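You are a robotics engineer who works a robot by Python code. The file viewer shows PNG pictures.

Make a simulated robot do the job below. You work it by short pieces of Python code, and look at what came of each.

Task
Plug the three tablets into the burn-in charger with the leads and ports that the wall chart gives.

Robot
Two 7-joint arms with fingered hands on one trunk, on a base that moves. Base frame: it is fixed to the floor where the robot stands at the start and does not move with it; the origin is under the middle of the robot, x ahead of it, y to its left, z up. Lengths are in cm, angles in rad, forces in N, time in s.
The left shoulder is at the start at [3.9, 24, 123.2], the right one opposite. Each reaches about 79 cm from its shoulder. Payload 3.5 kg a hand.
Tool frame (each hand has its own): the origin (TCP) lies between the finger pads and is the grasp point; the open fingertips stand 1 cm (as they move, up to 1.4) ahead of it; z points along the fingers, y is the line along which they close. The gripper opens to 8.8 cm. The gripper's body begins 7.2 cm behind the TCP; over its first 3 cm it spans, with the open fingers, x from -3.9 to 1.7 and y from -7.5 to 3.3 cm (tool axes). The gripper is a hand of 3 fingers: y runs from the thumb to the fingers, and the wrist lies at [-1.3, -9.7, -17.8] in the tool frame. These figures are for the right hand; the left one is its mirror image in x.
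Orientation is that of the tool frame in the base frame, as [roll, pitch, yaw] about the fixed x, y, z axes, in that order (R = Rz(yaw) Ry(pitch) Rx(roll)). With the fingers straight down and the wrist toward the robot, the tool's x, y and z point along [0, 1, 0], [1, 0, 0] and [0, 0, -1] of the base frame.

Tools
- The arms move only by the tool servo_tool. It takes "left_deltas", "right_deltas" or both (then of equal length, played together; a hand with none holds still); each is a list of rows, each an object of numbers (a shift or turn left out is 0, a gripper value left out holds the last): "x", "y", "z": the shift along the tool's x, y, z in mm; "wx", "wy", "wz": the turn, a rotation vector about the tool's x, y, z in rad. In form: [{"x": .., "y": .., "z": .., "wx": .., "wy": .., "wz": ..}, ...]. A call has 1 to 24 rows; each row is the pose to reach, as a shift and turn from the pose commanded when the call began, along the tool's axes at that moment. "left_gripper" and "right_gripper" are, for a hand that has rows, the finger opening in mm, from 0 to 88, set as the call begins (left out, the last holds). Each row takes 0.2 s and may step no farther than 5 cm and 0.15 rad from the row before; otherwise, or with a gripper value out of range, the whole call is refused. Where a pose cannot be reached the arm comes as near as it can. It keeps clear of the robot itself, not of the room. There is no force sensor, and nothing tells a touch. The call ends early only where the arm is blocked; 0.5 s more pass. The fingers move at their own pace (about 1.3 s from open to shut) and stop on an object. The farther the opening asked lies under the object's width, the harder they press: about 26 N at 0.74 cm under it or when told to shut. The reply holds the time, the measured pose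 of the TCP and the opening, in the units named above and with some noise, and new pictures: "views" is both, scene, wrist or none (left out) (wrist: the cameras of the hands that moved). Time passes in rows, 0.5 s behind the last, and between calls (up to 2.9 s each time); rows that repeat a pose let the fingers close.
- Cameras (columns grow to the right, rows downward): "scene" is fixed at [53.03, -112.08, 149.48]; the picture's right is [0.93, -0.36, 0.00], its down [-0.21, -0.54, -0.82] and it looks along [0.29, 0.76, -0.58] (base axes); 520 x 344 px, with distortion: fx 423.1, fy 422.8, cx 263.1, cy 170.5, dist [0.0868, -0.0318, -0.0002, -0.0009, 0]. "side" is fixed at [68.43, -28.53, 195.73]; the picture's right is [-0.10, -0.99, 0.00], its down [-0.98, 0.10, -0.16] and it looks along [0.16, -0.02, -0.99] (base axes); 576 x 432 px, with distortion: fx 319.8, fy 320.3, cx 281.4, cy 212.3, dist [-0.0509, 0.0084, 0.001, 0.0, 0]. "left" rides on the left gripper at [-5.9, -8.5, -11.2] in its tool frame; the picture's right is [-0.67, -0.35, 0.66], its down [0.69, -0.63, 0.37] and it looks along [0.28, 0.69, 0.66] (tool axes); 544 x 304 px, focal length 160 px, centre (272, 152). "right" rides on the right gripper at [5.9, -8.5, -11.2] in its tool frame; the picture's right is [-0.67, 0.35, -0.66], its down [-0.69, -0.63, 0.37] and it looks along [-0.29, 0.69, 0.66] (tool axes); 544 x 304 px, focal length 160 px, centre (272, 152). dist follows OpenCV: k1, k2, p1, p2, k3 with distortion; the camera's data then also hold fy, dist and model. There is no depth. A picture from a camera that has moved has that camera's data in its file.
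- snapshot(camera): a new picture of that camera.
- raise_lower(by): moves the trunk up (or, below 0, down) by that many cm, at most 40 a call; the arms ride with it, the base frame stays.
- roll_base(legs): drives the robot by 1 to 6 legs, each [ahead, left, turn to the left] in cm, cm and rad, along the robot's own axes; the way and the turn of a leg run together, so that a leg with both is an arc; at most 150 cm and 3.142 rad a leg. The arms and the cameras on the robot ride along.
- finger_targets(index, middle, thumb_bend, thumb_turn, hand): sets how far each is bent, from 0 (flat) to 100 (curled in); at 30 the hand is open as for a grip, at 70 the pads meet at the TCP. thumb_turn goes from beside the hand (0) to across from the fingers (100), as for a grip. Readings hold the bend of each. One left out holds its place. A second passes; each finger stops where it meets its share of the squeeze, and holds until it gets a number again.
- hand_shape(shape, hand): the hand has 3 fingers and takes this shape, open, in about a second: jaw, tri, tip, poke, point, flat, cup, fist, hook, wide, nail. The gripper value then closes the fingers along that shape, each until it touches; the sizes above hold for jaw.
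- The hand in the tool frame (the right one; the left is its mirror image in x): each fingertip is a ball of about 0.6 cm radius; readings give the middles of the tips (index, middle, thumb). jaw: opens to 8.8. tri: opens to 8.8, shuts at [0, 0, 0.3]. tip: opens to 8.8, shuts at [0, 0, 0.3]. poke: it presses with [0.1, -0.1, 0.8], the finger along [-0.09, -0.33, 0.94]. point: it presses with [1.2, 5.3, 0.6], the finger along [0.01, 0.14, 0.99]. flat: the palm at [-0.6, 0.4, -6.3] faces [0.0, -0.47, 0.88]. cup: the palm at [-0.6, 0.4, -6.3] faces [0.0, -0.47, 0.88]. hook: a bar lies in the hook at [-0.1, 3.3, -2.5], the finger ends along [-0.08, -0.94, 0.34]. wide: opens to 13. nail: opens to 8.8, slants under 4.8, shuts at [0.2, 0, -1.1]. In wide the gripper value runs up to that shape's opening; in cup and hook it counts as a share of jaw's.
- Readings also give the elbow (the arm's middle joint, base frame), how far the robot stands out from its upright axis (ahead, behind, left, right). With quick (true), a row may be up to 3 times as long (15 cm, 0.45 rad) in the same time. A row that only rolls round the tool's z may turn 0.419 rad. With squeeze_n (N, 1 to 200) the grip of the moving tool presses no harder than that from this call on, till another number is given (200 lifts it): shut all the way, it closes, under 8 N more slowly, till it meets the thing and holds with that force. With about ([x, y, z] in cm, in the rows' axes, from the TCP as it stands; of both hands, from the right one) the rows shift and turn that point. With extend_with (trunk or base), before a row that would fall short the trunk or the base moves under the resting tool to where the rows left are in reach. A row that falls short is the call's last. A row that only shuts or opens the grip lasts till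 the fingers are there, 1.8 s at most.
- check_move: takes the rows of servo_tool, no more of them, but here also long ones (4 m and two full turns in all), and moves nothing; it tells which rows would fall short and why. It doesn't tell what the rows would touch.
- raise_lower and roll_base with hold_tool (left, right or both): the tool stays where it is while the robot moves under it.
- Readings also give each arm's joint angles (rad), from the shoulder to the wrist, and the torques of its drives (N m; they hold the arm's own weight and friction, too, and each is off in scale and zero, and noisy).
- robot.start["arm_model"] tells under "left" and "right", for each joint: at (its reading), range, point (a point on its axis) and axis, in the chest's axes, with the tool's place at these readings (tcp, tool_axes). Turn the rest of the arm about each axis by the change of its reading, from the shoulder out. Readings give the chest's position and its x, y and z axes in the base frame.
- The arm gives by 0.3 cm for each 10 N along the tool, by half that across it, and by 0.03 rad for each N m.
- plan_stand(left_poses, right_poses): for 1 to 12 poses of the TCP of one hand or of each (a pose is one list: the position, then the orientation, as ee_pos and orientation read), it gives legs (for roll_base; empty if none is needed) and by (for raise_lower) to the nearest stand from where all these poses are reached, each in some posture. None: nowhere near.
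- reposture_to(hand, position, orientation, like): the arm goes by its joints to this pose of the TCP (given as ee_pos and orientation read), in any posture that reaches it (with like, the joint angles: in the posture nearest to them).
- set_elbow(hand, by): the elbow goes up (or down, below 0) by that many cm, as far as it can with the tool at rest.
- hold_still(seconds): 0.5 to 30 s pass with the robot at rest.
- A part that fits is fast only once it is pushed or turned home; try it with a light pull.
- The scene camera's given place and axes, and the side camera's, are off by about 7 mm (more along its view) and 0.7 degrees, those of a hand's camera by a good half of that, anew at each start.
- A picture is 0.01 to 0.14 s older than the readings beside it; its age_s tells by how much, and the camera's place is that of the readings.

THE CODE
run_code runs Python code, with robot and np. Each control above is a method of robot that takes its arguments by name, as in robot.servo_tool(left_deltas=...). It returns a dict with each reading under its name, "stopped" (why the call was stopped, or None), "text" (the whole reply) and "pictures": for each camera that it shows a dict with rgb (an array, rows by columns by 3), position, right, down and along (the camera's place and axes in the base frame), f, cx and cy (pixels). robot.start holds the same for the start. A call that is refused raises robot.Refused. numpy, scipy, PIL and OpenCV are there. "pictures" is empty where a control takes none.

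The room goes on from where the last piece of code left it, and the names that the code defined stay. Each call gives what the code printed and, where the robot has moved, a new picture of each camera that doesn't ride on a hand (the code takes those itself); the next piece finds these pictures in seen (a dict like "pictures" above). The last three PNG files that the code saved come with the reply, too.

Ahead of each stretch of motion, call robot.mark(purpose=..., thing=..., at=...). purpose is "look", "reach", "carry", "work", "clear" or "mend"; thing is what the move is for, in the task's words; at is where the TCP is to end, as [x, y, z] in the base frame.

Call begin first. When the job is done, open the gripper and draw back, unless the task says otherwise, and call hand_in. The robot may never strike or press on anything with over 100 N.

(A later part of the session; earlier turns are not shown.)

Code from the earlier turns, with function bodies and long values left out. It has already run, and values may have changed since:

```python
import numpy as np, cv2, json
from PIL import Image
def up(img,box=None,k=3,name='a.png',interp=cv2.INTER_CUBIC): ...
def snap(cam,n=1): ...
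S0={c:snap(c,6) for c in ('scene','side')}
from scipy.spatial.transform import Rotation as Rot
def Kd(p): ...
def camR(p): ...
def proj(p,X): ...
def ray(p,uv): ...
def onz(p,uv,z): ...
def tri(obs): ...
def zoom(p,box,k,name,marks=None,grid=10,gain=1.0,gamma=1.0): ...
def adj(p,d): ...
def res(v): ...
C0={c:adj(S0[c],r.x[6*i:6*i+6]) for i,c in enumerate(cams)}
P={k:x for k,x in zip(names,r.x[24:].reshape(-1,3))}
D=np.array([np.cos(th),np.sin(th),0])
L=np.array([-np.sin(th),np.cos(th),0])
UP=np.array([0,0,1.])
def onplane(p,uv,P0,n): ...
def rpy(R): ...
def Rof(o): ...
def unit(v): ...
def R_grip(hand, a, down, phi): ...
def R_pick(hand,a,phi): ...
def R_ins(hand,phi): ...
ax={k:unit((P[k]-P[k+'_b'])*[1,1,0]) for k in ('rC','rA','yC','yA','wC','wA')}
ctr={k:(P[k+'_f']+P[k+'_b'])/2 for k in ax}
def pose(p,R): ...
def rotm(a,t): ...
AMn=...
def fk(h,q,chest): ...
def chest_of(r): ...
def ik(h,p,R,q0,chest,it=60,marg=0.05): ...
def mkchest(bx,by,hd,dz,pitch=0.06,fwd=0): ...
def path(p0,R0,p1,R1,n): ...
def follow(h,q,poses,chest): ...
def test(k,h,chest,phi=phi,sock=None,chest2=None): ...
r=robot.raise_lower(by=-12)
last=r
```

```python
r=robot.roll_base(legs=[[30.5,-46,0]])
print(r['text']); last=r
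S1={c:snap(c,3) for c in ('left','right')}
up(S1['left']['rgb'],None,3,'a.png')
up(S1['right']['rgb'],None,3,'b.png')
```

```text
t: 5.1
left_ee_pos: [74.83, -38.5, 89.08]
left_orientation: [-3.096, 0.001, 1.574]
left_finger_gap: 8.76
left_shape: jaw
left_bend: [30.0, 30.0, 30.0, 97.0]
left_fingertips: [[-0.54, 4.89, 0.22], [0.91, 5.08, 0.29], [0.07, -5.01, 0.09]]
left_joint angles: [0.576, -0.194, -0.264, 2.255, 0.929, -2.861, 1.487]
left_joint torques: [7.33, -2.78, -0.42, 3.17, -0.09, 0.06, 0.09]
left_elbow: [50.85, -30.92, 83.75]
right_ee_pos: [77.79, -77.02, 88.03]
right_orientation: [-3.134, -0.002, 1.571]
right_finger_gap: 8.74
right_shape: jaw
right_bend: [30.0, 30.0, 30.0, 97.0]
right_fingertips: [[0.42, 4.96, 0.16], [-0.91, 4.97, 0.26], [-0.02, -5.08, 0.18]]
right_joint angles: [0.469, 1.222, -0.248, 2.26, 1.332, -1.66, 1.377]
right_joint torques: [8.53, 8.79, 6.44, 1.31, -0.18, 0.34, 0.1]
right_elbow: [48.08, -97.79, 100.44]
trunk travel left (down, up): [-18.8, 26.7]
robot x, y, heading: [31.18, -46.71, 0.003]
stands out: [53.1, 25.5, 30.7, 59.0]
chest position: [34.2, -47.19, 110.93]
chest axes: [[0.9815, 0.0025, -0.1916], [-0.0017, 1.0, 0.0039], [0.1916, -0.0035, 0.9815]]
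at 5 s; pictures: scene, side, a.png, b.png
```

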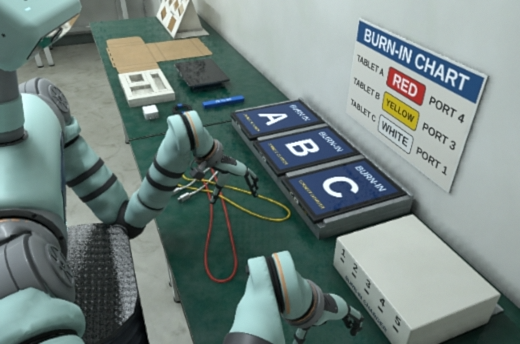

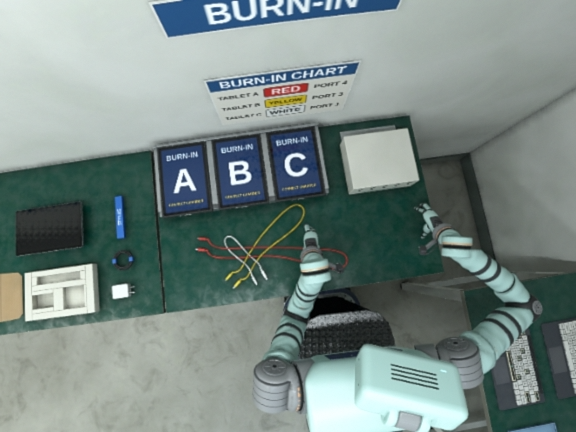

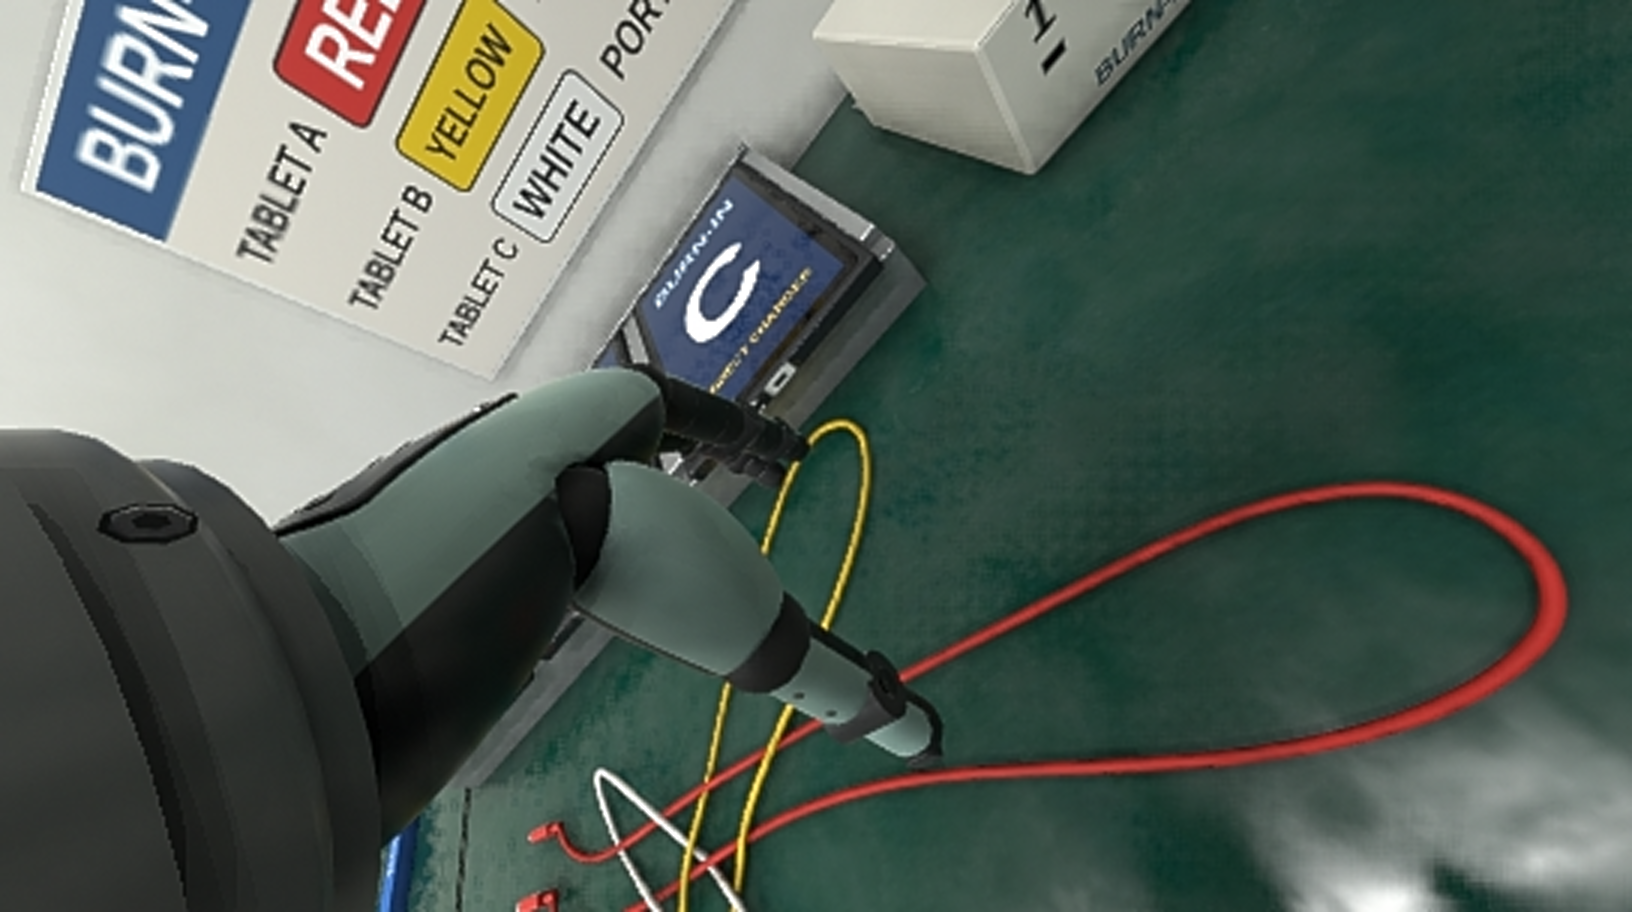

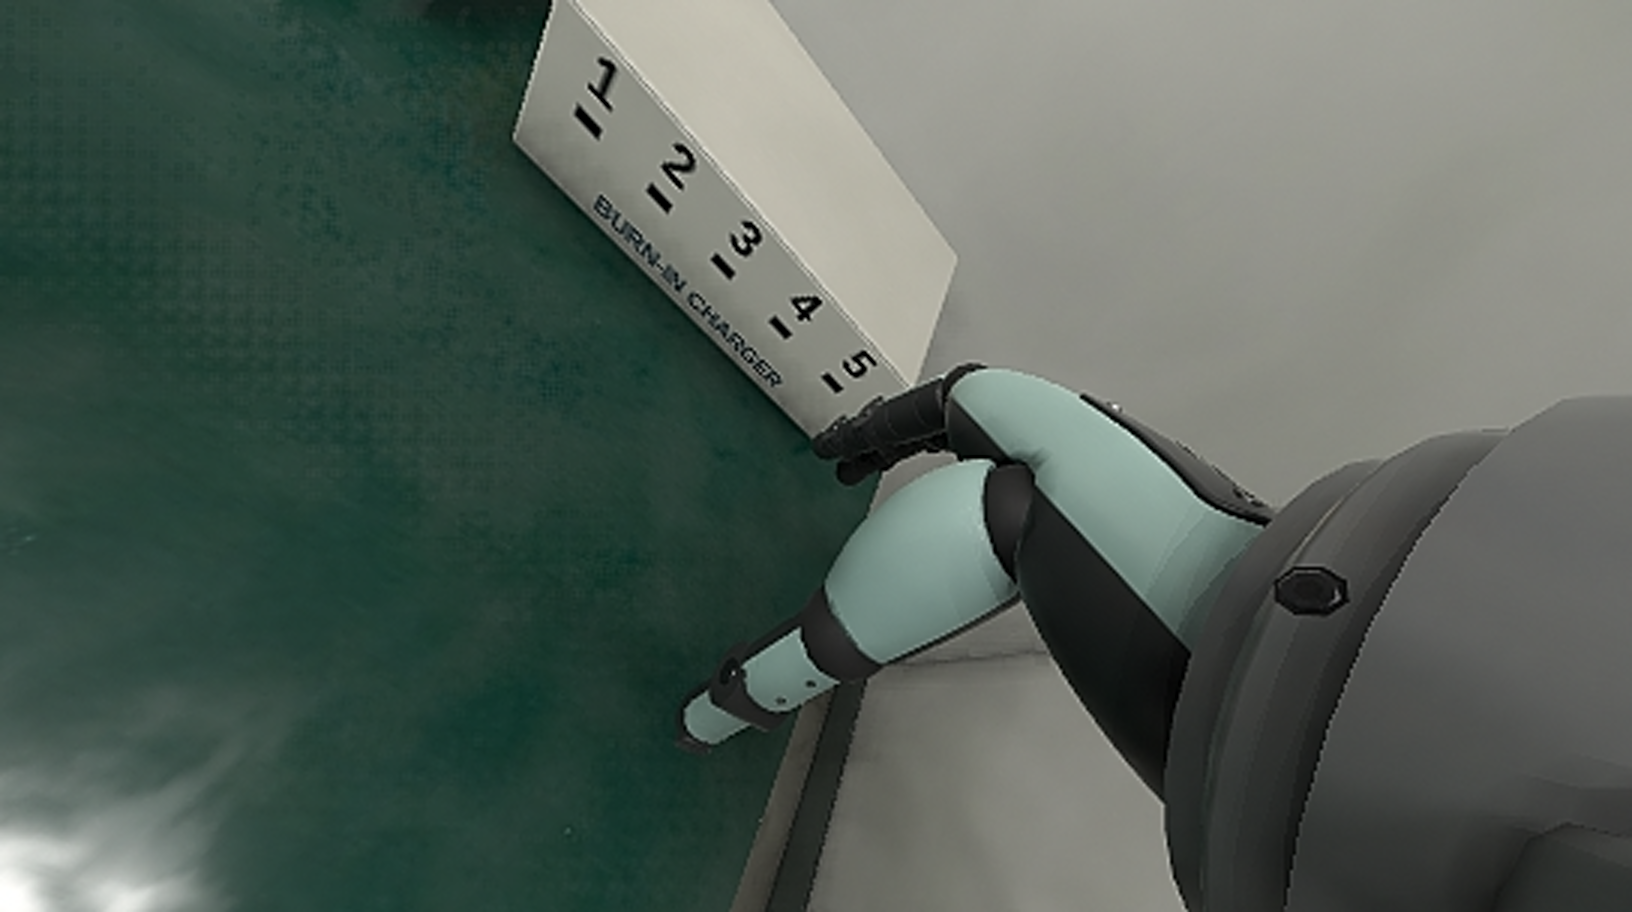

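```python
def rd(n=1):
    return last
def mk(p,names): return [tuple(proj(p,P[k])[0]) for k in names]
zoom(S1['right'],(165,0,325,150),8,'a.png',marks=mk(S1['right'],['port1','port2','port3','port4','port5','ch_FL','ch_FR','ch_bFL','ch_BR']),gamma=.6)
zoom(S1['left'],(230,0,380,150),8,'b.png',marks=mk(S1['left'],['port1','pC','ch_FL','ch_bFL','ch_BL','C_FR','C_BR','C_BL']),gamma=.6)
print(S1['left']['position'],S1['right']['position'])
print(robot.snapshot(camera='left').keys())
```

```text
[ 66.85 -44.5  100.63] [ 69.47 -71.    99.44]
dict_keys(['stopped', 'text', 'taken', 'pictures'])
at 5 s; pictures: a.png, b.png
```

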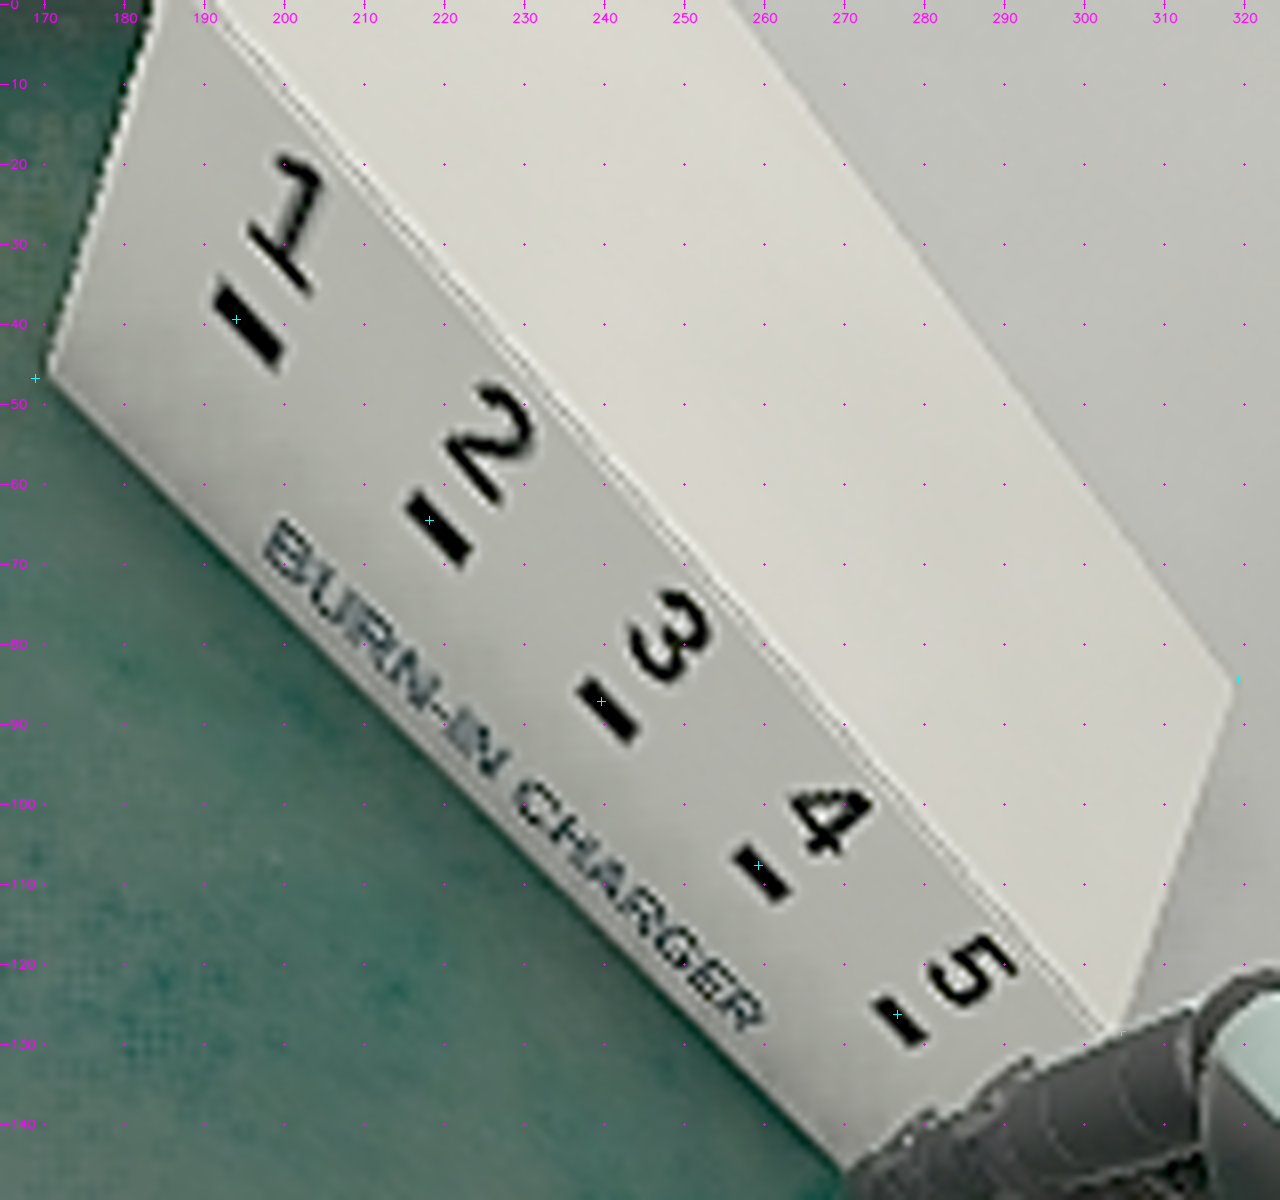

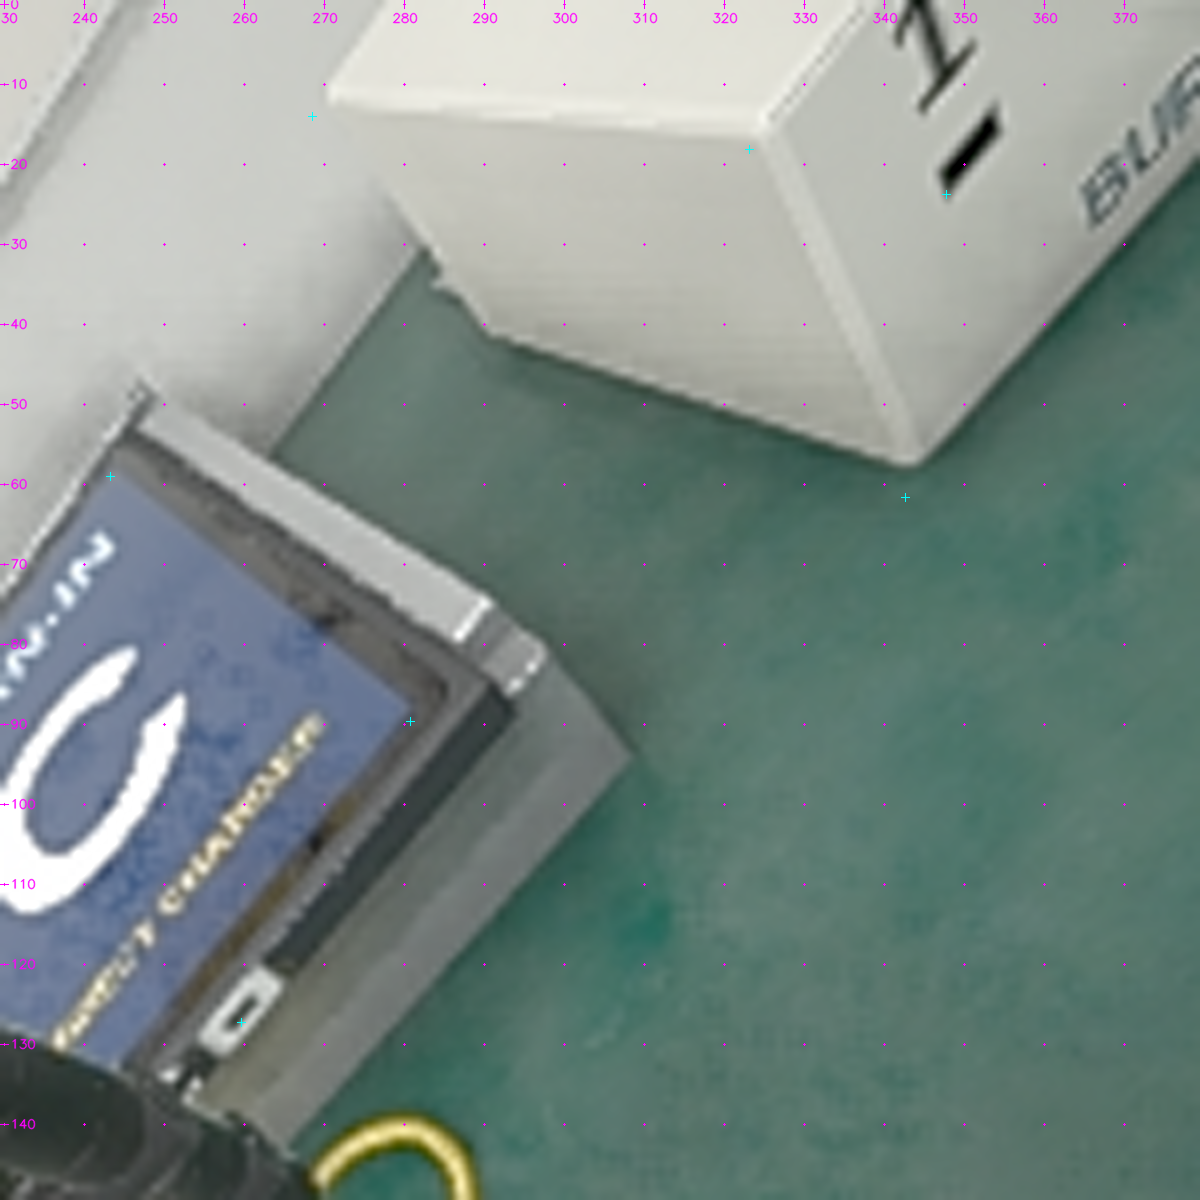

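```python
# camera-in-tool transform from the start data
def tool_of(r,h): return np.array(r[h+'_ee_pos'],float),Rof(r[h+'_orientation'])
CT={}
for h in ('left','right'):
    sg=1 if h=='right' else -1
    Rs=[];ts=[]
    for rr,pp in ((robot.start,S0[h]),(last,S1[h])):
        p,R=tool_of(rr,h); Rs.append(camR(pp)@R); ts.append(R.T@(pp['position']-p))
    print(h,np.round(ts,2),np.round(Rs[0],3),np.round(Rs[1],3))
a=[robot.snapshot(camera='left')['pictures']['left'] for i in range(4)]
print([x['position'].tolist() for x in a],[x['along'].tolist() for x in a])
def rows_for(p0,R0,poses):
    rows=[]
    for p,R in poses:
        d=R0.T@(p-p0)*10; w=Rot.from_matrix(R0.T@R).as_rotvec()
        rows.append(dict(x=float(d[0]),y=float(d[1]),z=float(d[2]),wx=float(w[0]),wy=float(w[1]),wz=float(w[2])))
    return rows
def curve(p0,R0,p1,R1,via=None,v=4.0,w=0.13,nmin=2,rspan=(0,1)):
    # smooth Bezier path with ease in and out; via = list of control points
    cp=[p0]+[np.array(x,float) for x in (via or [])]+[p1]
    from math import comb
    def bez(s_): n=len(cp)-1; return sum(comb(n,i)*s_**i*(1-s_)**(n-i)*cp[i] for i in range(n+1))
    rv=Rot.from_matrix(R1@R0.T).as_rotvec()
    for n in range(nmin,25):
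        u=np.linspace(0,1,n+1); ss=0.45*u+0.55*(0.5-0.5*np.cos(np.pi*u))
        rs=np.clip((ss-rspan[0])/(rspan[1]-rspan[0]),0,1)
        ps=[bez(s_) for s_ in ss]
        if max(np.linalg.norm(np.diff(ps,axis=0),axis=1))<=v and np.diff(rs).max()*np.linalg.norm(rv)<=w: break
    return [(p,Rot.from_rotvec(rv*s_).as_matrix()@R0) for p,s_ in zip(ps[1:],rs[1:])]
def brief(r,h):
    print('t',r['t'],'stopped',r['stopped'],h,r[h+'_ee_pos'],r[h+'_orientation'],'gap',r[h+'_finger_gap'],'tips',r[h+'_fingertips'],'\n  q',r[h+'_joint angles'],'tau',r[h+'_joint torques'],'elbow',r[h+'_elbow'],'chest',r['chest position'])
def move(h,p1,R1=None,via=None,grip=None,check=False,v=4.0,w=0.13,nmin=2,rspan=(0,1),frm=None,**kw):
    global last
    p0,R0=frm if frm is not None else tool_of(last,h)
    if R1 is None: R1=R0
    rows=rows_for(p0,R0,curve(p0,R0,np.array(p1,float),R1,via,v,w,nmin,rspan))
    if check:
        print(len(rows),robot.check_move(**{h+'_deltas':rows})['text']); return
    if grip is not None: kw[h+'_gripper']=grip
    last=robot.servo_tool(**{h+'_deltas':rows},**kw); brief(last,h)
    p,R=tool_of(last,h); print('  err',(p-p1).round(2),Rot.from_matrix(R@R1.T).as_rotvec().round(3))
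    return last
phi=np.radians(10)
Rp=R_pick('left',ax['wC'],phi)
hover=ctr['wC']*[1,1,0]+[0,0,79.1]-Rp[:,2]*7
print(hover)
move('left',hover,Rp,check=True)
```

```text
left [[ -5.82  -8.62 -11.06]
 [ -5.99  -8.52 -11.17]] [[-0.67  -0.348  0.656]
 [ 0.686 -0.629  0.366]
 [ 0.285  0.695  0.66 ]] [[-0.668 -0.352  0.656]
 [ 0.688 -0.627  0.365]
 [ 0.282  0.695  0.661]]
right [[  6.01  -8.39 -11.38]
 [  6.04  -8.41 -11.33]] [[-0.669  0.348 -0.657]
 [-0.685 -0.631  0.364]
 [-0.288  0.694  0.66 ]] [[-0.668  0.346 -0.659]
 [-0.686 -0.63   0.364]
 [-0.289  0.695  0.658]]
[[66.85, -44.5, 100.63], [66.85, -44.5, 100.63], [66.85, -44.5, 100.63], [66.85, -44.5, 100.63]] [[0.6636, 0.2838, -0.6921], [0.6636, 0.2838, -0.6921], [0.6636, 0.2838, -0.6921], [0.6636, 0.2838, -0.6921]]
[ 65.04500287 -17.24854225  85.99365427]
12 left hand would fall short: row 3, 4, 5, 6, 7, 8, 9, 10, 11, 12 (row 3: the arm would meet the robot's body; short by 2.1 cm and 0.105 rad; another posture of the arm reaches the last pose; with extend_with the robot looks for a place from which the rows are in reach)
left fingertips at the last pose, as now bent (base frame): [[66.5, -21.8, 86.0], [67.8, -21.4, 85.7], [62.9, -12.6, 86.0]]
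at 5 s; pictures: scene, side
```

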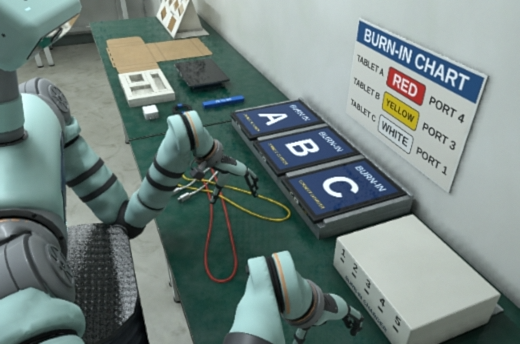

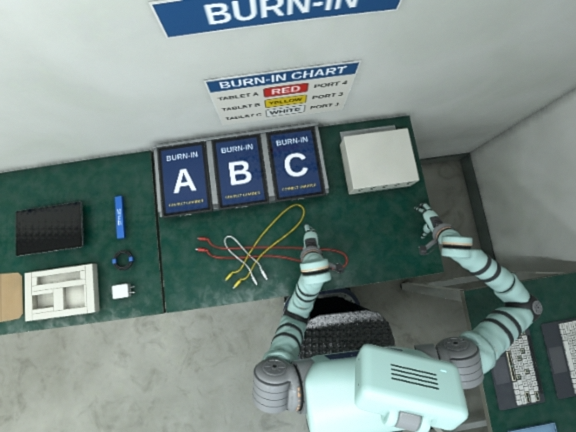

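```python
rng=np.random.default_rng(0)
def postures(h,p,R,chest,n=150):
    m=AMn[h]; out=[]
    for i in range(n):
        q0=rng.uniform(m['rg'][:,0],m['rg'][:,1])
        q,e,er,pts=ik(h,p,R,q0,chest,it=80)
        if e+20*er<0.1: out.append((q,pts[3]))
    return out
def showp(h,p,R,chest,n=120):
    o=postures(h,p,R,chest,n); o.sort(key=lambda x:(x[0][5]>0,x[0][1]))
    lastq=None
    for q,e in o:
        if lastq is None or np.abs(q-lastq).max()>0.15:
            print(q.round(2),e.round(0),'marg',np.min(np.minimum(q-AMn[h]['rg'][:,0],AMn[h]['rg'][:,1]-q)).round(2)); lastq=q
ch=chest_of(last)
print('hover');showp('left',hover,Rp,ch)
print('pick');showp('left',hover+7*Rp[:,2],Rp,ch)
print('ins');showp('left',P['pC']-1.3*D,R_ins('left',phi),ch)
```

```text
hover
[ 1.82 -0.1   2.16  2.21 -0.1  -2.81 -1.63] [ 68. -35. 109.] marg 0.06
[ 1.94 -0.02  2.28  2.21 -0.48 -2.44 -1.97] [ 69. -33. 113.] marg 0.28
[ 2.12  0.19  2.48  2.2  -0.9  -1.97 -2.28] [ 69. -30. 120.] marg 0.08
[ 0.24  0.5   0.45  2.19  2.62 -2.81  0.65] [43. -8. 85.] marg 0.05
[ 0.22  0.55  0.42  2.19  2.5  -2.65  0.52] [43. -7. 85.] marg 0.21
[ 0.18  0.66  0.37  2.19  2.36 -2.38  0.33] [41. -4. 87.] marg 0.33
[ 0.12  0.81  0.3   2.18  2.26 -2.11  0.16] [40. -1. 90.] marg 0.33
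[ 0.02  1.2   0.13  2.18  2.19 -1.53 -0.14] [ 39.   5. 100.] marg 0.34
[ 0.    1.33  0.07  2.17  2.2  -1.36 -0.23] [ 39.   6. 103.] marg 0.34
[ 0.12  1.75 -0.3   2.18  2.39 -0.87 -0.61] [ 42.   7. 115.] marg 0.33
[ 2.15  1.83 -2.52  2.2   2.53 -0.65 -0.92] [ 45.   5. 121.] marg 0.05
[ 1.88  1.86 -2.23  2.21  2.49 -0.68 -0.87] [ 45.   5. 120.] marg 0.3
[ 1.15  1.87 -1.44  2.23  2.48 -0.72 -0.8 ] [ 44.   6. 119.] marg 0.29
[-0.7   2.09  0.35  2.12  2.8  -0.62 -1.08] [ 46.   4. 122.] marg 0.06
[-0.52  2.37  0.01  2.14 -2.81 -0.56 -1.7 ] [ 50.  -1. 127.] marg 0.05
[-0.53  2.5  -0.06  2.14 -2.49 -0.62 -1.96] [ 52.  -4. 129.] marg 0.07
[ 1.82 -0.11  2.16  2.21  0.55  2.81 -0.98] [ 68. -35. 109.] marg 0.05
[ 2.14  0.21  2.51  2.2   0.96  1.91 -0.41] [ 69. -29. 121.] marg 0.06
[ 0.22  0.56  0.42  2.19 -2.81  2.62  1.48] [42. -6. 85.] marg 0.05
[ 0.17  0.67  0.36  2.19 -2.56  2.36  1.69] [41. -4. 87.] marg 0.31
[ 0.13  0.78  0.31  2.18 -2.37  2.16  1.83] [40. -1. 89.] marg 0.33
[ 0.07  0.97  0.23  2.18 -2.1   1.85  1.99] [39.  2. 94.] marg 0.33
[-0.    1.38  0.05  2.17 -1.66  1.3   2.14] [ 39.   7. 104.] marg 0.34
[ 0.1   1.74 -0.26  2.18 -1.23  0.89  2.08] [ 42.   7. 114.] marg 0.33
[ 2.14  1.83 -2.51  2.2  -0.95  0.65  1.88] [ 45.   5. 121.] marg 0.06
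[ 1.54  1.87 -1.86  2.22 -1.02  0.7   1.95] [ 44.   5. 119.] marg 0.29
[ 1.16  1.87 -1.45  2.22 -1.03  0.72  1.97] [ 44.   6. 119.] marg 0.29
[ 1.38  1.87 -1.69  2.23 -1.03  0.71  1.95] [ 44.   6. 119.] marg 0.29
[-1.1   2.01  0.79  2.1  -0.85  0.68  1.86] [ 45.   5. 120.] marg 0.05
[-0.69  2.09  0.34  2.12 -0.65  0.62  1.73] [ 46.   4. 122.] marg 0.39
[-0.53  2.51 -0.07  2.14  0.36  0.63  0.84] [ 52.  -4. 129.] marg 0.05
pick
[ 1.63 -0.19  2.2   2.16  0.14 -2.81 -1.6 ] [ 67. -35. 103.] marg 0.05
[ 1.87  0.06  2.5   2.15 -0.59 -2.11 -2.26] [ 70. -31. 111.] marg 0.06
[ 0.15  0.3   0.45  2.14  2.37 -2.81  0.38] [ 40. -13.  82.] marg 0.06
[ 0.09  0.45  0.35  2.14  2.16 -2.41  0.13] [38. -9. 84.] marg 0.38
[ 0.01  0.75  0.19  2.13  2.03 -1.92 -0.1 ] [37. -2. 89.] marg 0.38
[ 0.02  1.39 -0.22  2.13  2.05 -1.06 -0.44] [ 40.   6. 104.] marg 0.38
[ 0.1   1.52 -0.38  2.14  2.1  -0.9  -0.54] [ 41.   7. 107.] marg 0.38
[ 1.87  1.63 -2.5   2.15  2.81 -0.36 -1.43] [ 51.   4. 120.] marg 0.05
[ 1.74  1.67 -2.34  2.16  2.65 -0.39 -1.27] [ 50.   4. 119.] marg 0.21
[ 0.5   1.69 -0.91  2.16  2.24 -0.65 -0.75] [ 44.   7. 113.] marg 0.35
[ 1.64  1.7  -2.22  2.16  2.58 -0.41 -1.19] [ 49.   5. 118.] marg 0.29
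[-1.03  2.34  0.37  2.05 -2.8  -0.41 -1.92] [ 52.   0. 122.] marg 0.07
[-0.94  2.46  0.21  2.06 -2.4  -0.48 -2.23] [ 55.  -2. 123.] marg 0.1
[ 1.63 -0.19  2.2   2.16  0.79  2.81 -0.96] [ 67. -35. 103.] marg 0.05
[ 1.73 -0.1   2.32  2.16  0.98  2.49 -0.74] [ 68. -34. 106.] marg 0.24
[ 1.88  0.07  2.51  2.15  1.11  2.09 -0.56] [ 70. -31. 112.] marg 0.05
[ 0.09  0.46  0.35  2.14 -2.81  2.4   1.44] [38. -9. 84.] marg 0.06
[ 0.03  0.65  0.24  2.13 -2.48  2.07  1.71] [37. -4. 87.] marg 0.38
[-0.01  0.82  0.15  2.13 -2.26  1.81  1.87] [37. -1. 90.] marg 0.38
[-0.02  0.94  0.09  2.13 -2.12  1.64  1.95] [37.  2. 93.] marg 0.39
[-0.02  1.22 -0.08  2.13 -1.83  1.28  2.09] [ 38.   5. 100.] marg 0.39
[ 0.11  1.53 -0.4   2.14 -1.5   0.88  2.13] [ 41.   7. 108.] marg 0.38
[ 1.88  1.63 -2.52  2.15 -0.48  0.36  1.5 ] [ 51.   4. 120.] marg 0.05
[ 1.77  1.67 -2.38  2.15 -0.65  0.38  1.64] [ 50.   4. 119.] marg 0.19
[ 1.61  1.7  -2.18  2.16 -0.8   0.42  1.76] [ 49.   5. 118.] marg 0.35
[ 0.56  1.7  -0.97  2.16 -1.21  0.64  2.05] [ 45.   6. 113.] marg 0.35
[ 1.48  1.72 -2.03  2.16 -0.88  0.45  1.82] [ 48.   5. 117.] marg 0.35
[ 0.73  1.72 -1.18  2.17 -1.15  0.59  2.02] [ 45.   6. 114.] marg 0.35
[ 1.35  1.73 -1.88  2.17 -0.94  0.47  1.87] [ 48.   5. 117.] marg 0.34
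[ 0.85  1.73 -1.31  2.17 -1.11  0.56  1.99] [ 46.   6. 114.] marg 0.34
[ 1.25  1.73 -1.76  2.17 -0.98  0.49  1.9 ] [ 47.   6. 116.] marg 0.34
[ 1.    1.74 -1.48  2.17 -1.07  0.54  1.96] [ 46.   6. 115.] marg 0.34
[-1.1   2.28  0.48  2.05 -0.09  0.4   1.22] [ 51.   1. 121.] marg 0.05
ins
[ 1.64 -0.33  2.06  1.4   0.21 -2.28  1.72] [ 65. -39. 103.] marg 0.08
[ 1.75 -0.26  2.28  1.39 -0.03 -2.14  1.53] [ 66. -38. 106.] marg 0.14
[ 1.84 -0.17  2.47  1.39 -0.27 -2.    1.37] [ 67. -37. 109.] marg 0.09
[ 0.71  0.4  -0.14  1.38  1.77 -1.63  2.56] [ 57. -14.  88.] marg 0.44
[ 0.75  0.57 -0.37  1.38  1.88 -1.4   2.51] [ 58. -11.  90.] marg 0.5
[ 1.86  0.73 -2.51  1.39 -1.98 -0.79  0.9 ] [ 69. -15. 116.] marg 0.05
[ 0.89  0.79 -0.74  1.39  2.09 -1.07  2.37] [60. -7. 95.] marg 0.63
[ 1.62  0.92 -2.02  1.4  -2.77 -0.59  1.3 ] [ 67.  -9. 111.] marg 0.1
[ 1.34  0.98 -1.56  1.41  2.81 -0.63  1.82] [ 64.  -6. 106.] marg 0.05
[ 1.12 -0.35  1.19  1.4   2.18  2.53 -2.79] [ 60. -36.  92.] marg 0.05
[ 0.94 -0.25  0.86  1.4   2.52  2.45 -2.52] [ 59. -32.  89.] marg 0.15
[ 0.71  0.15  0.17  1.38 -2.79  1.95 -1.82] [ 57. -21.  86.] marg 0.07
[ 0.7   0.26  0.05  1.38 -2.61  1.82 -1.7 ] [ 57. -18.  86.] marg 0.26
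[ 0.71  0.36 -0.08  1.38 -2.43  1.69 -1.6 ] [ 57. -15.  87.] marg 0.43
[ 0.81  0.69 -0.56  1.39 -1.84  1.23 -1.37] [59. -8. 93.] marg 1.02
[ 1.86  0.73 -2.52  1.39  0.75  0.8  -2.66] [ 69. -15. 116.] marg 0.05
[ 0.86  0.76 -0.69  1.39 -1.69  1.12 -1.35] [59. -7. 95.] marg 1.12
[ 1.8   0.8  -2.37  1.39  0.58  0.71 -2.53] [ 68. -13. 115.] marg 0.2
[ 0.93  0.83 -0.83  1.39 -1.53  1.01 -1.35] [60. -6. 97.] marg 1.12
[ 1.69  0.89 -2.16  1.4   0.29  0.62 -2.3 ] [ 67. -10. 113.] marg 0.41
[ 1.05  0.91 -1.06  1.4  -1.28  0.85 -1.38] [ 61.  -5. 100.] marg 1.11
[ 1.64  0.91 -2.06  1.4   0.13  0.59 -2.18] [ 67.  -9. 112.] marg 0.51
[ 1.16  0.95 -1.25  1.4  -1.05  0.75 -1.45] [ 62.  -5. 102.] marg 1.11
[ 1.23  0.97 -1.38  1.4  -0.9   0.69 -1.51] [ 63.  -5. 104.] marg 1.11
[ 1.45  0.97 -1.73  1.4  -0.39  0.59 -1.81] [ 65.  -7. 108.] marg 0.83
[ 1.3   0.97 -1.5   1.41 -0.73  0.64 -1.6 ] [ 64.  -6. 106.] marg 1.07
at 5 s; pictures: none, as the robot has not moved
```

```python
robot.mark(purpose='reach',thing='white lead, small plug',at=[63.9,-17.8,79.1])
last=robot.reposture_to(hand='left',position=[float(x) for x in hover],orientation=[float(x) for x in rpy(Rp)],like=[0.08,0.95,0.23,2.18,2.2,-1.9,0.05])
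brief(last,'left')
V={}
def view(name,h,n=3):
    p=snap(h,n); p['hand']=h; p['rd']=last; V[name]=p; return p
V['l0']=dict(S0['left'],hand='left',rd=robot.start);V['r0']=dict(S0['right'],hand='right',rd=robot.start)
V['l1']=dict(S1['left'],hand='left');V['r1']=dict(S1['right'],hand='right')
p=view('l2','left')
up(p['rgb'],None,3,'a.png')
u=proj(p,ctr['wC'])[0].astype(int); print(u)
zoom(p,(u[0]-70,u[1]-70,u[0]+70,u[1]+40),10,'b.png',marks=mk(p,['wC','wC_f','wC_b','wA','wA_f','wA_b']))
```

```text
t 7.6 stopped None left [65.05, -17.11, 86.02] [-3.14, 0.175, 0.431] gap 8.76 tips [[-0.54, 4.89, 0.22], [0.91, 5.08, 0.29], [0.07, -5.01, 0.09]] 
  q [0.108, 0.892, 0.26, 2.19, 2.238, -1.984, 0.113] tau [4.87, 9.09, 3.91, 2.12, 0.26, 0.34, 0.06] elbow [39.65, 1.21, 91.73] chest [34.06, -46.73, 110.87]
[313 195]
at 8 s; pictures: scene, side, a.png, b.png
```

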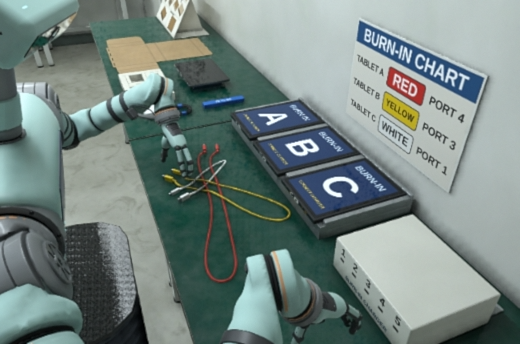

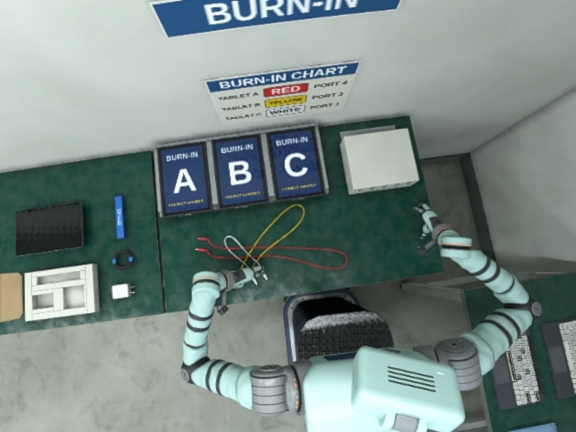

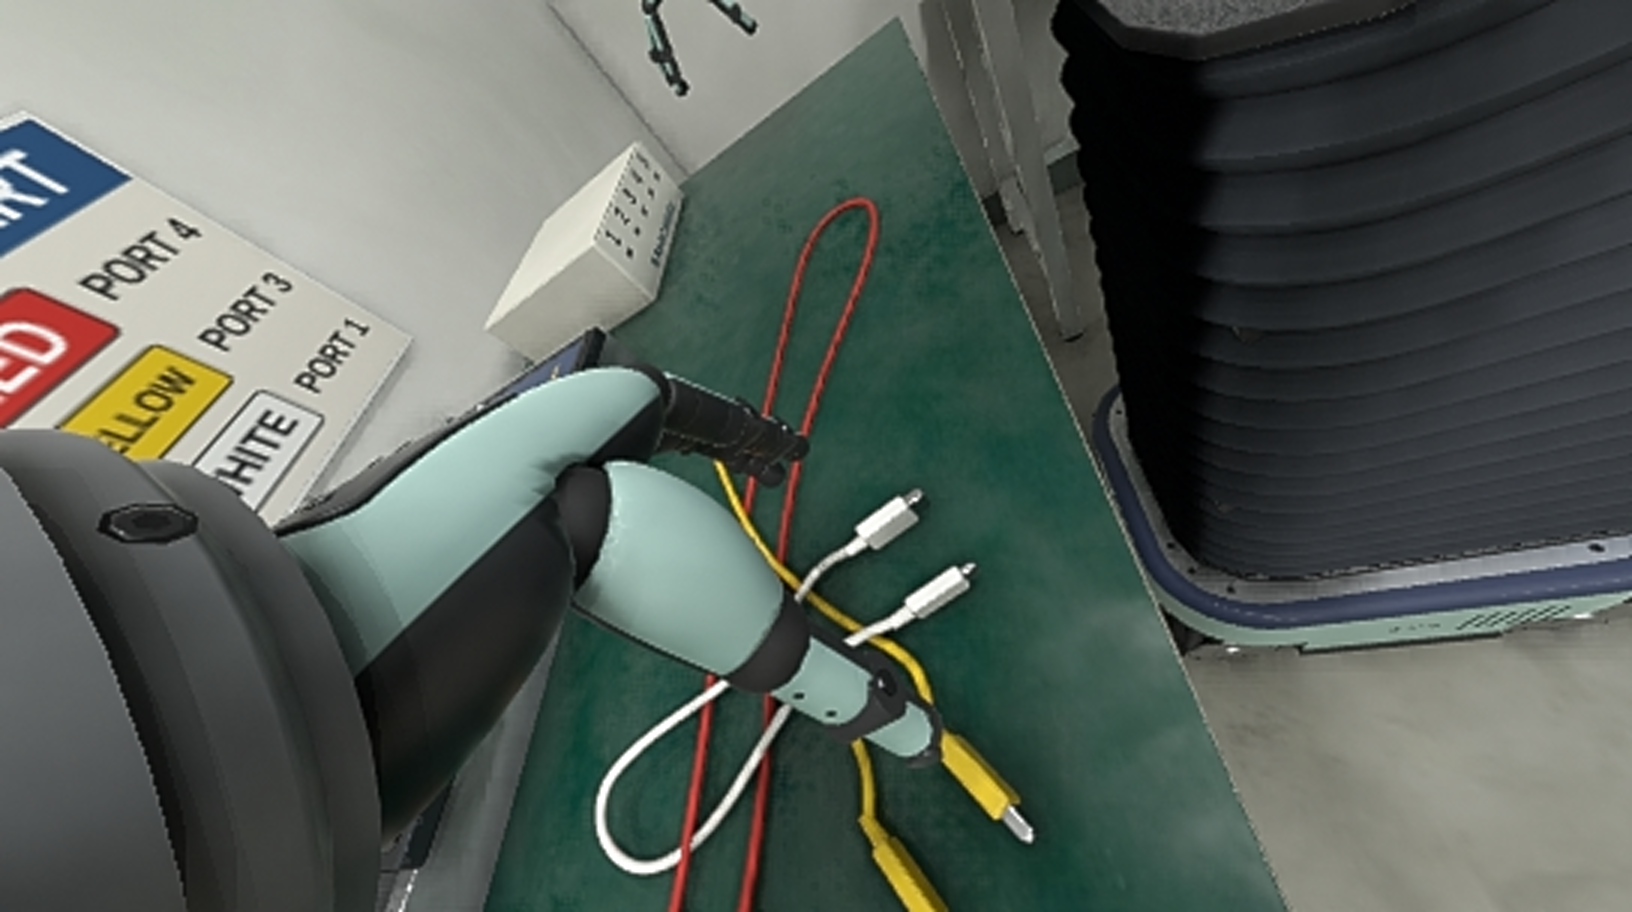

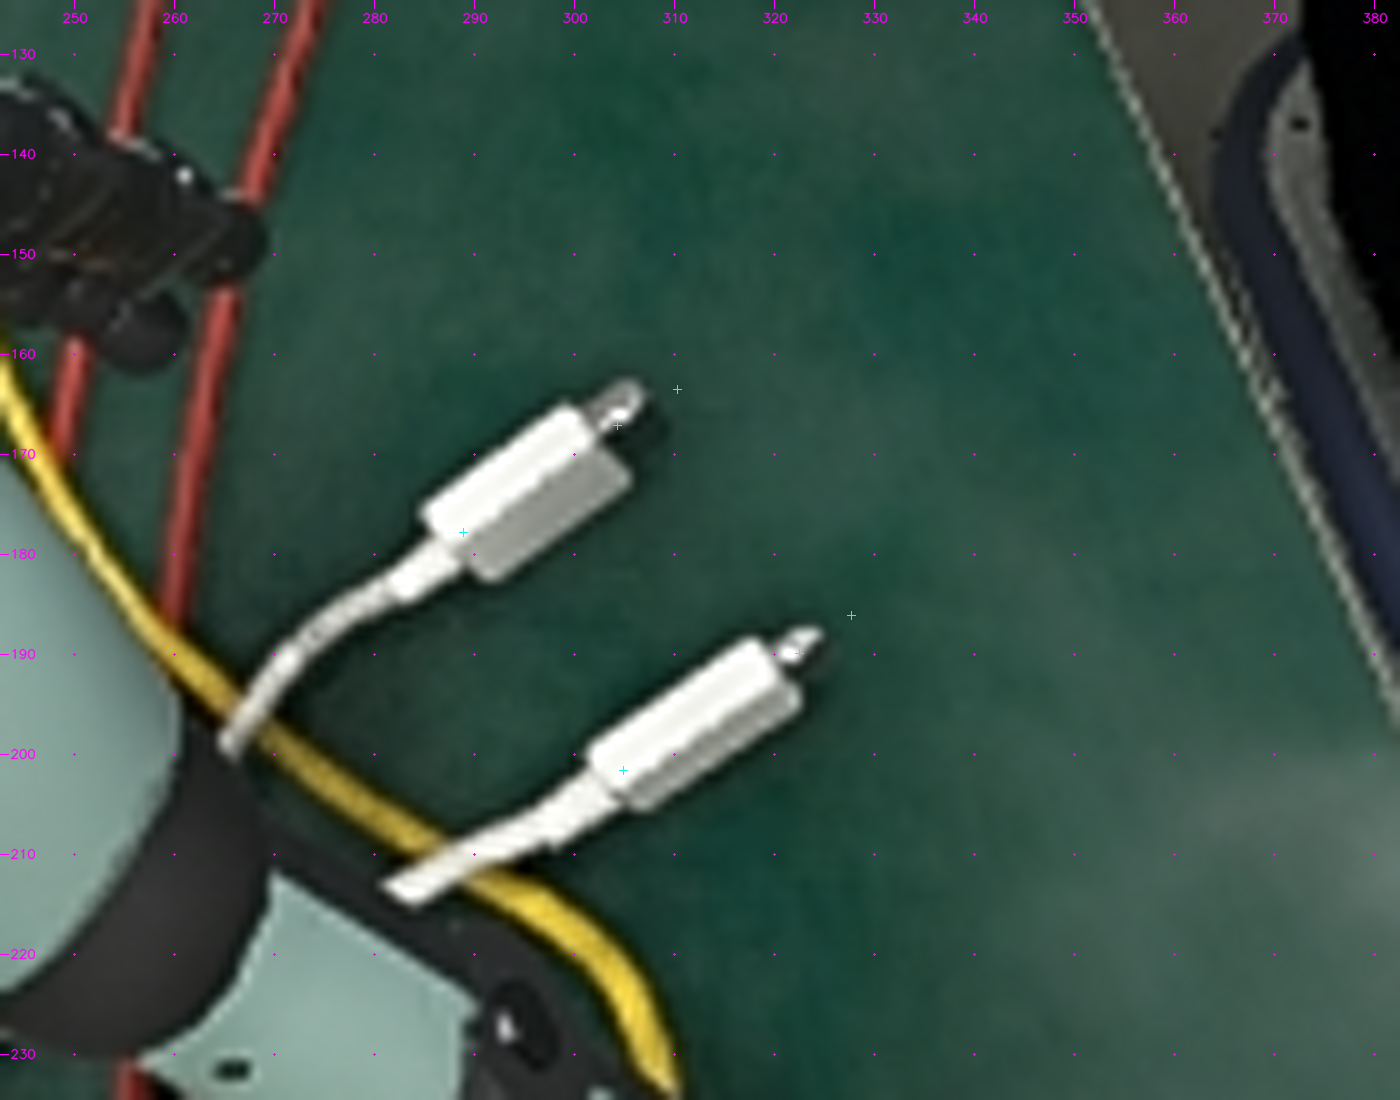

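```python
for n in ('l0','l2','r0'):
    p=V[n]; t,R=tool_of(p['rd'],p['hand']); print(n,(R.T@(p['position']-t)).round(2),(camR(p)@R).round(3).tolist())
print(robot.start['pictures']['left']['position'],S0['left']['position'],robot.start['left_ee_pos'])
t,R=tool_of(robot.start,'left'); pp=robot.start['pictures']['left']; print((R.T@(pp['position']-t)).round(2),(camR(pp)@R).round(3).tolist())
t,R=tool_of(robot.start,'right'); pp=robot.start['pictures']['right']; print((R.T@(pp['position']-t)).round(2),(camR(pp)@R).round(3).tolist())
V['scene']=dict(S0['scene'],hand='scene'); V['side']=dict(S0['side'],hand='side')
def rect(p,X,e1,e2,w,h,res_):
    a=np.arange(-w/2,w/2+1e-6,res_); b=np.arange(-h/2,h/2+1e-6,res_)
    A,B=np.meshgrid(a,b); pts=X+A[...,None]*e1+B[...,None]*e2
    uv=proj(p,pts.reshape(-1,3)).reshape(A.shape+(2,)).astype(np.float32)
    return cv2.remap(p['rgb'],uv[...,0],uv[...,1],cv2.INTER_CUBIC,borderMode=cv2.BORDER_CONSTANT)
# chart plane
cc={'cTL':dict(scene=(360,19.5),side=(204.5,80)),'cTR':dict(scene=(488.5,75.5),side=(359.5,61)),'cBR':dict(scene=(449.5,192),side=(344,109))}
for k,o in cc.items(): print(k,*tri([(C0[c],uv) for c,uv in o.items()]))
ims=[rect(V[n],P['port3'],-L,-UP,26,10,0.04) for n in ('r1','l1','l2')]+[rect(C0['scene'],P['port3'],-L,-UP,26,10,0.04)]
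Image.fromarray(np.vstack(ims)).save('a.png')
ims=[rect(p,P['pB'],-L,-UP,62,6,0.04) for p in (C0['left'],C0['right'],V['l1'],C0['scene'])]
Image.fromarray(np.vstack(ims)).save('b.png')
```

```text
l0 [ -5.82  -8.62 -11.06] [[-0.67, -0.348, 0.656], [0.686, -0.629, 0.366], [0.285, 0.695, 0.66]]
l2 [ -5.86  -8.45 -11.14] [[-0.669, -0.349, 0.656], [0.687, -0.626, 0.368], [0.282, 0.697, 0.659]]
r0 [  6.01  -8.39 -11.38] [[-0.669, 0.348, -0.657], [-0.685, -0.631, 0.364], [-0.288, 0.694, 0.66]]
[ 34.73   2.25 114.16] [ 34.73   2.25 114.16] [43.32, 8.08, 103.08]
[ -5.82  -8.62 -11.06] [[-0.67, -0.348, 0.656], [0.686, -0.629, 0.366], [0.285, 0.695, 0.66]]
[  6.01  -8.39 -11.38] [[-0.669, 0.348, -0.657], [-0.685, -0.631, 0.364], [-0.288, 0.694, 0.66]]
cTL [118.76 -12.81 117.62] [ 0.4 -0.1 -0.1  0.4]
cTR [120.24 -55.09 118.07] [-0.8  0.4  0.6 -1.2]
cBR [119.76 -55.79  90.93] [-0.2  0.1  0.1 -0.3]
at 8 s; pictures: a.png, b.png
```

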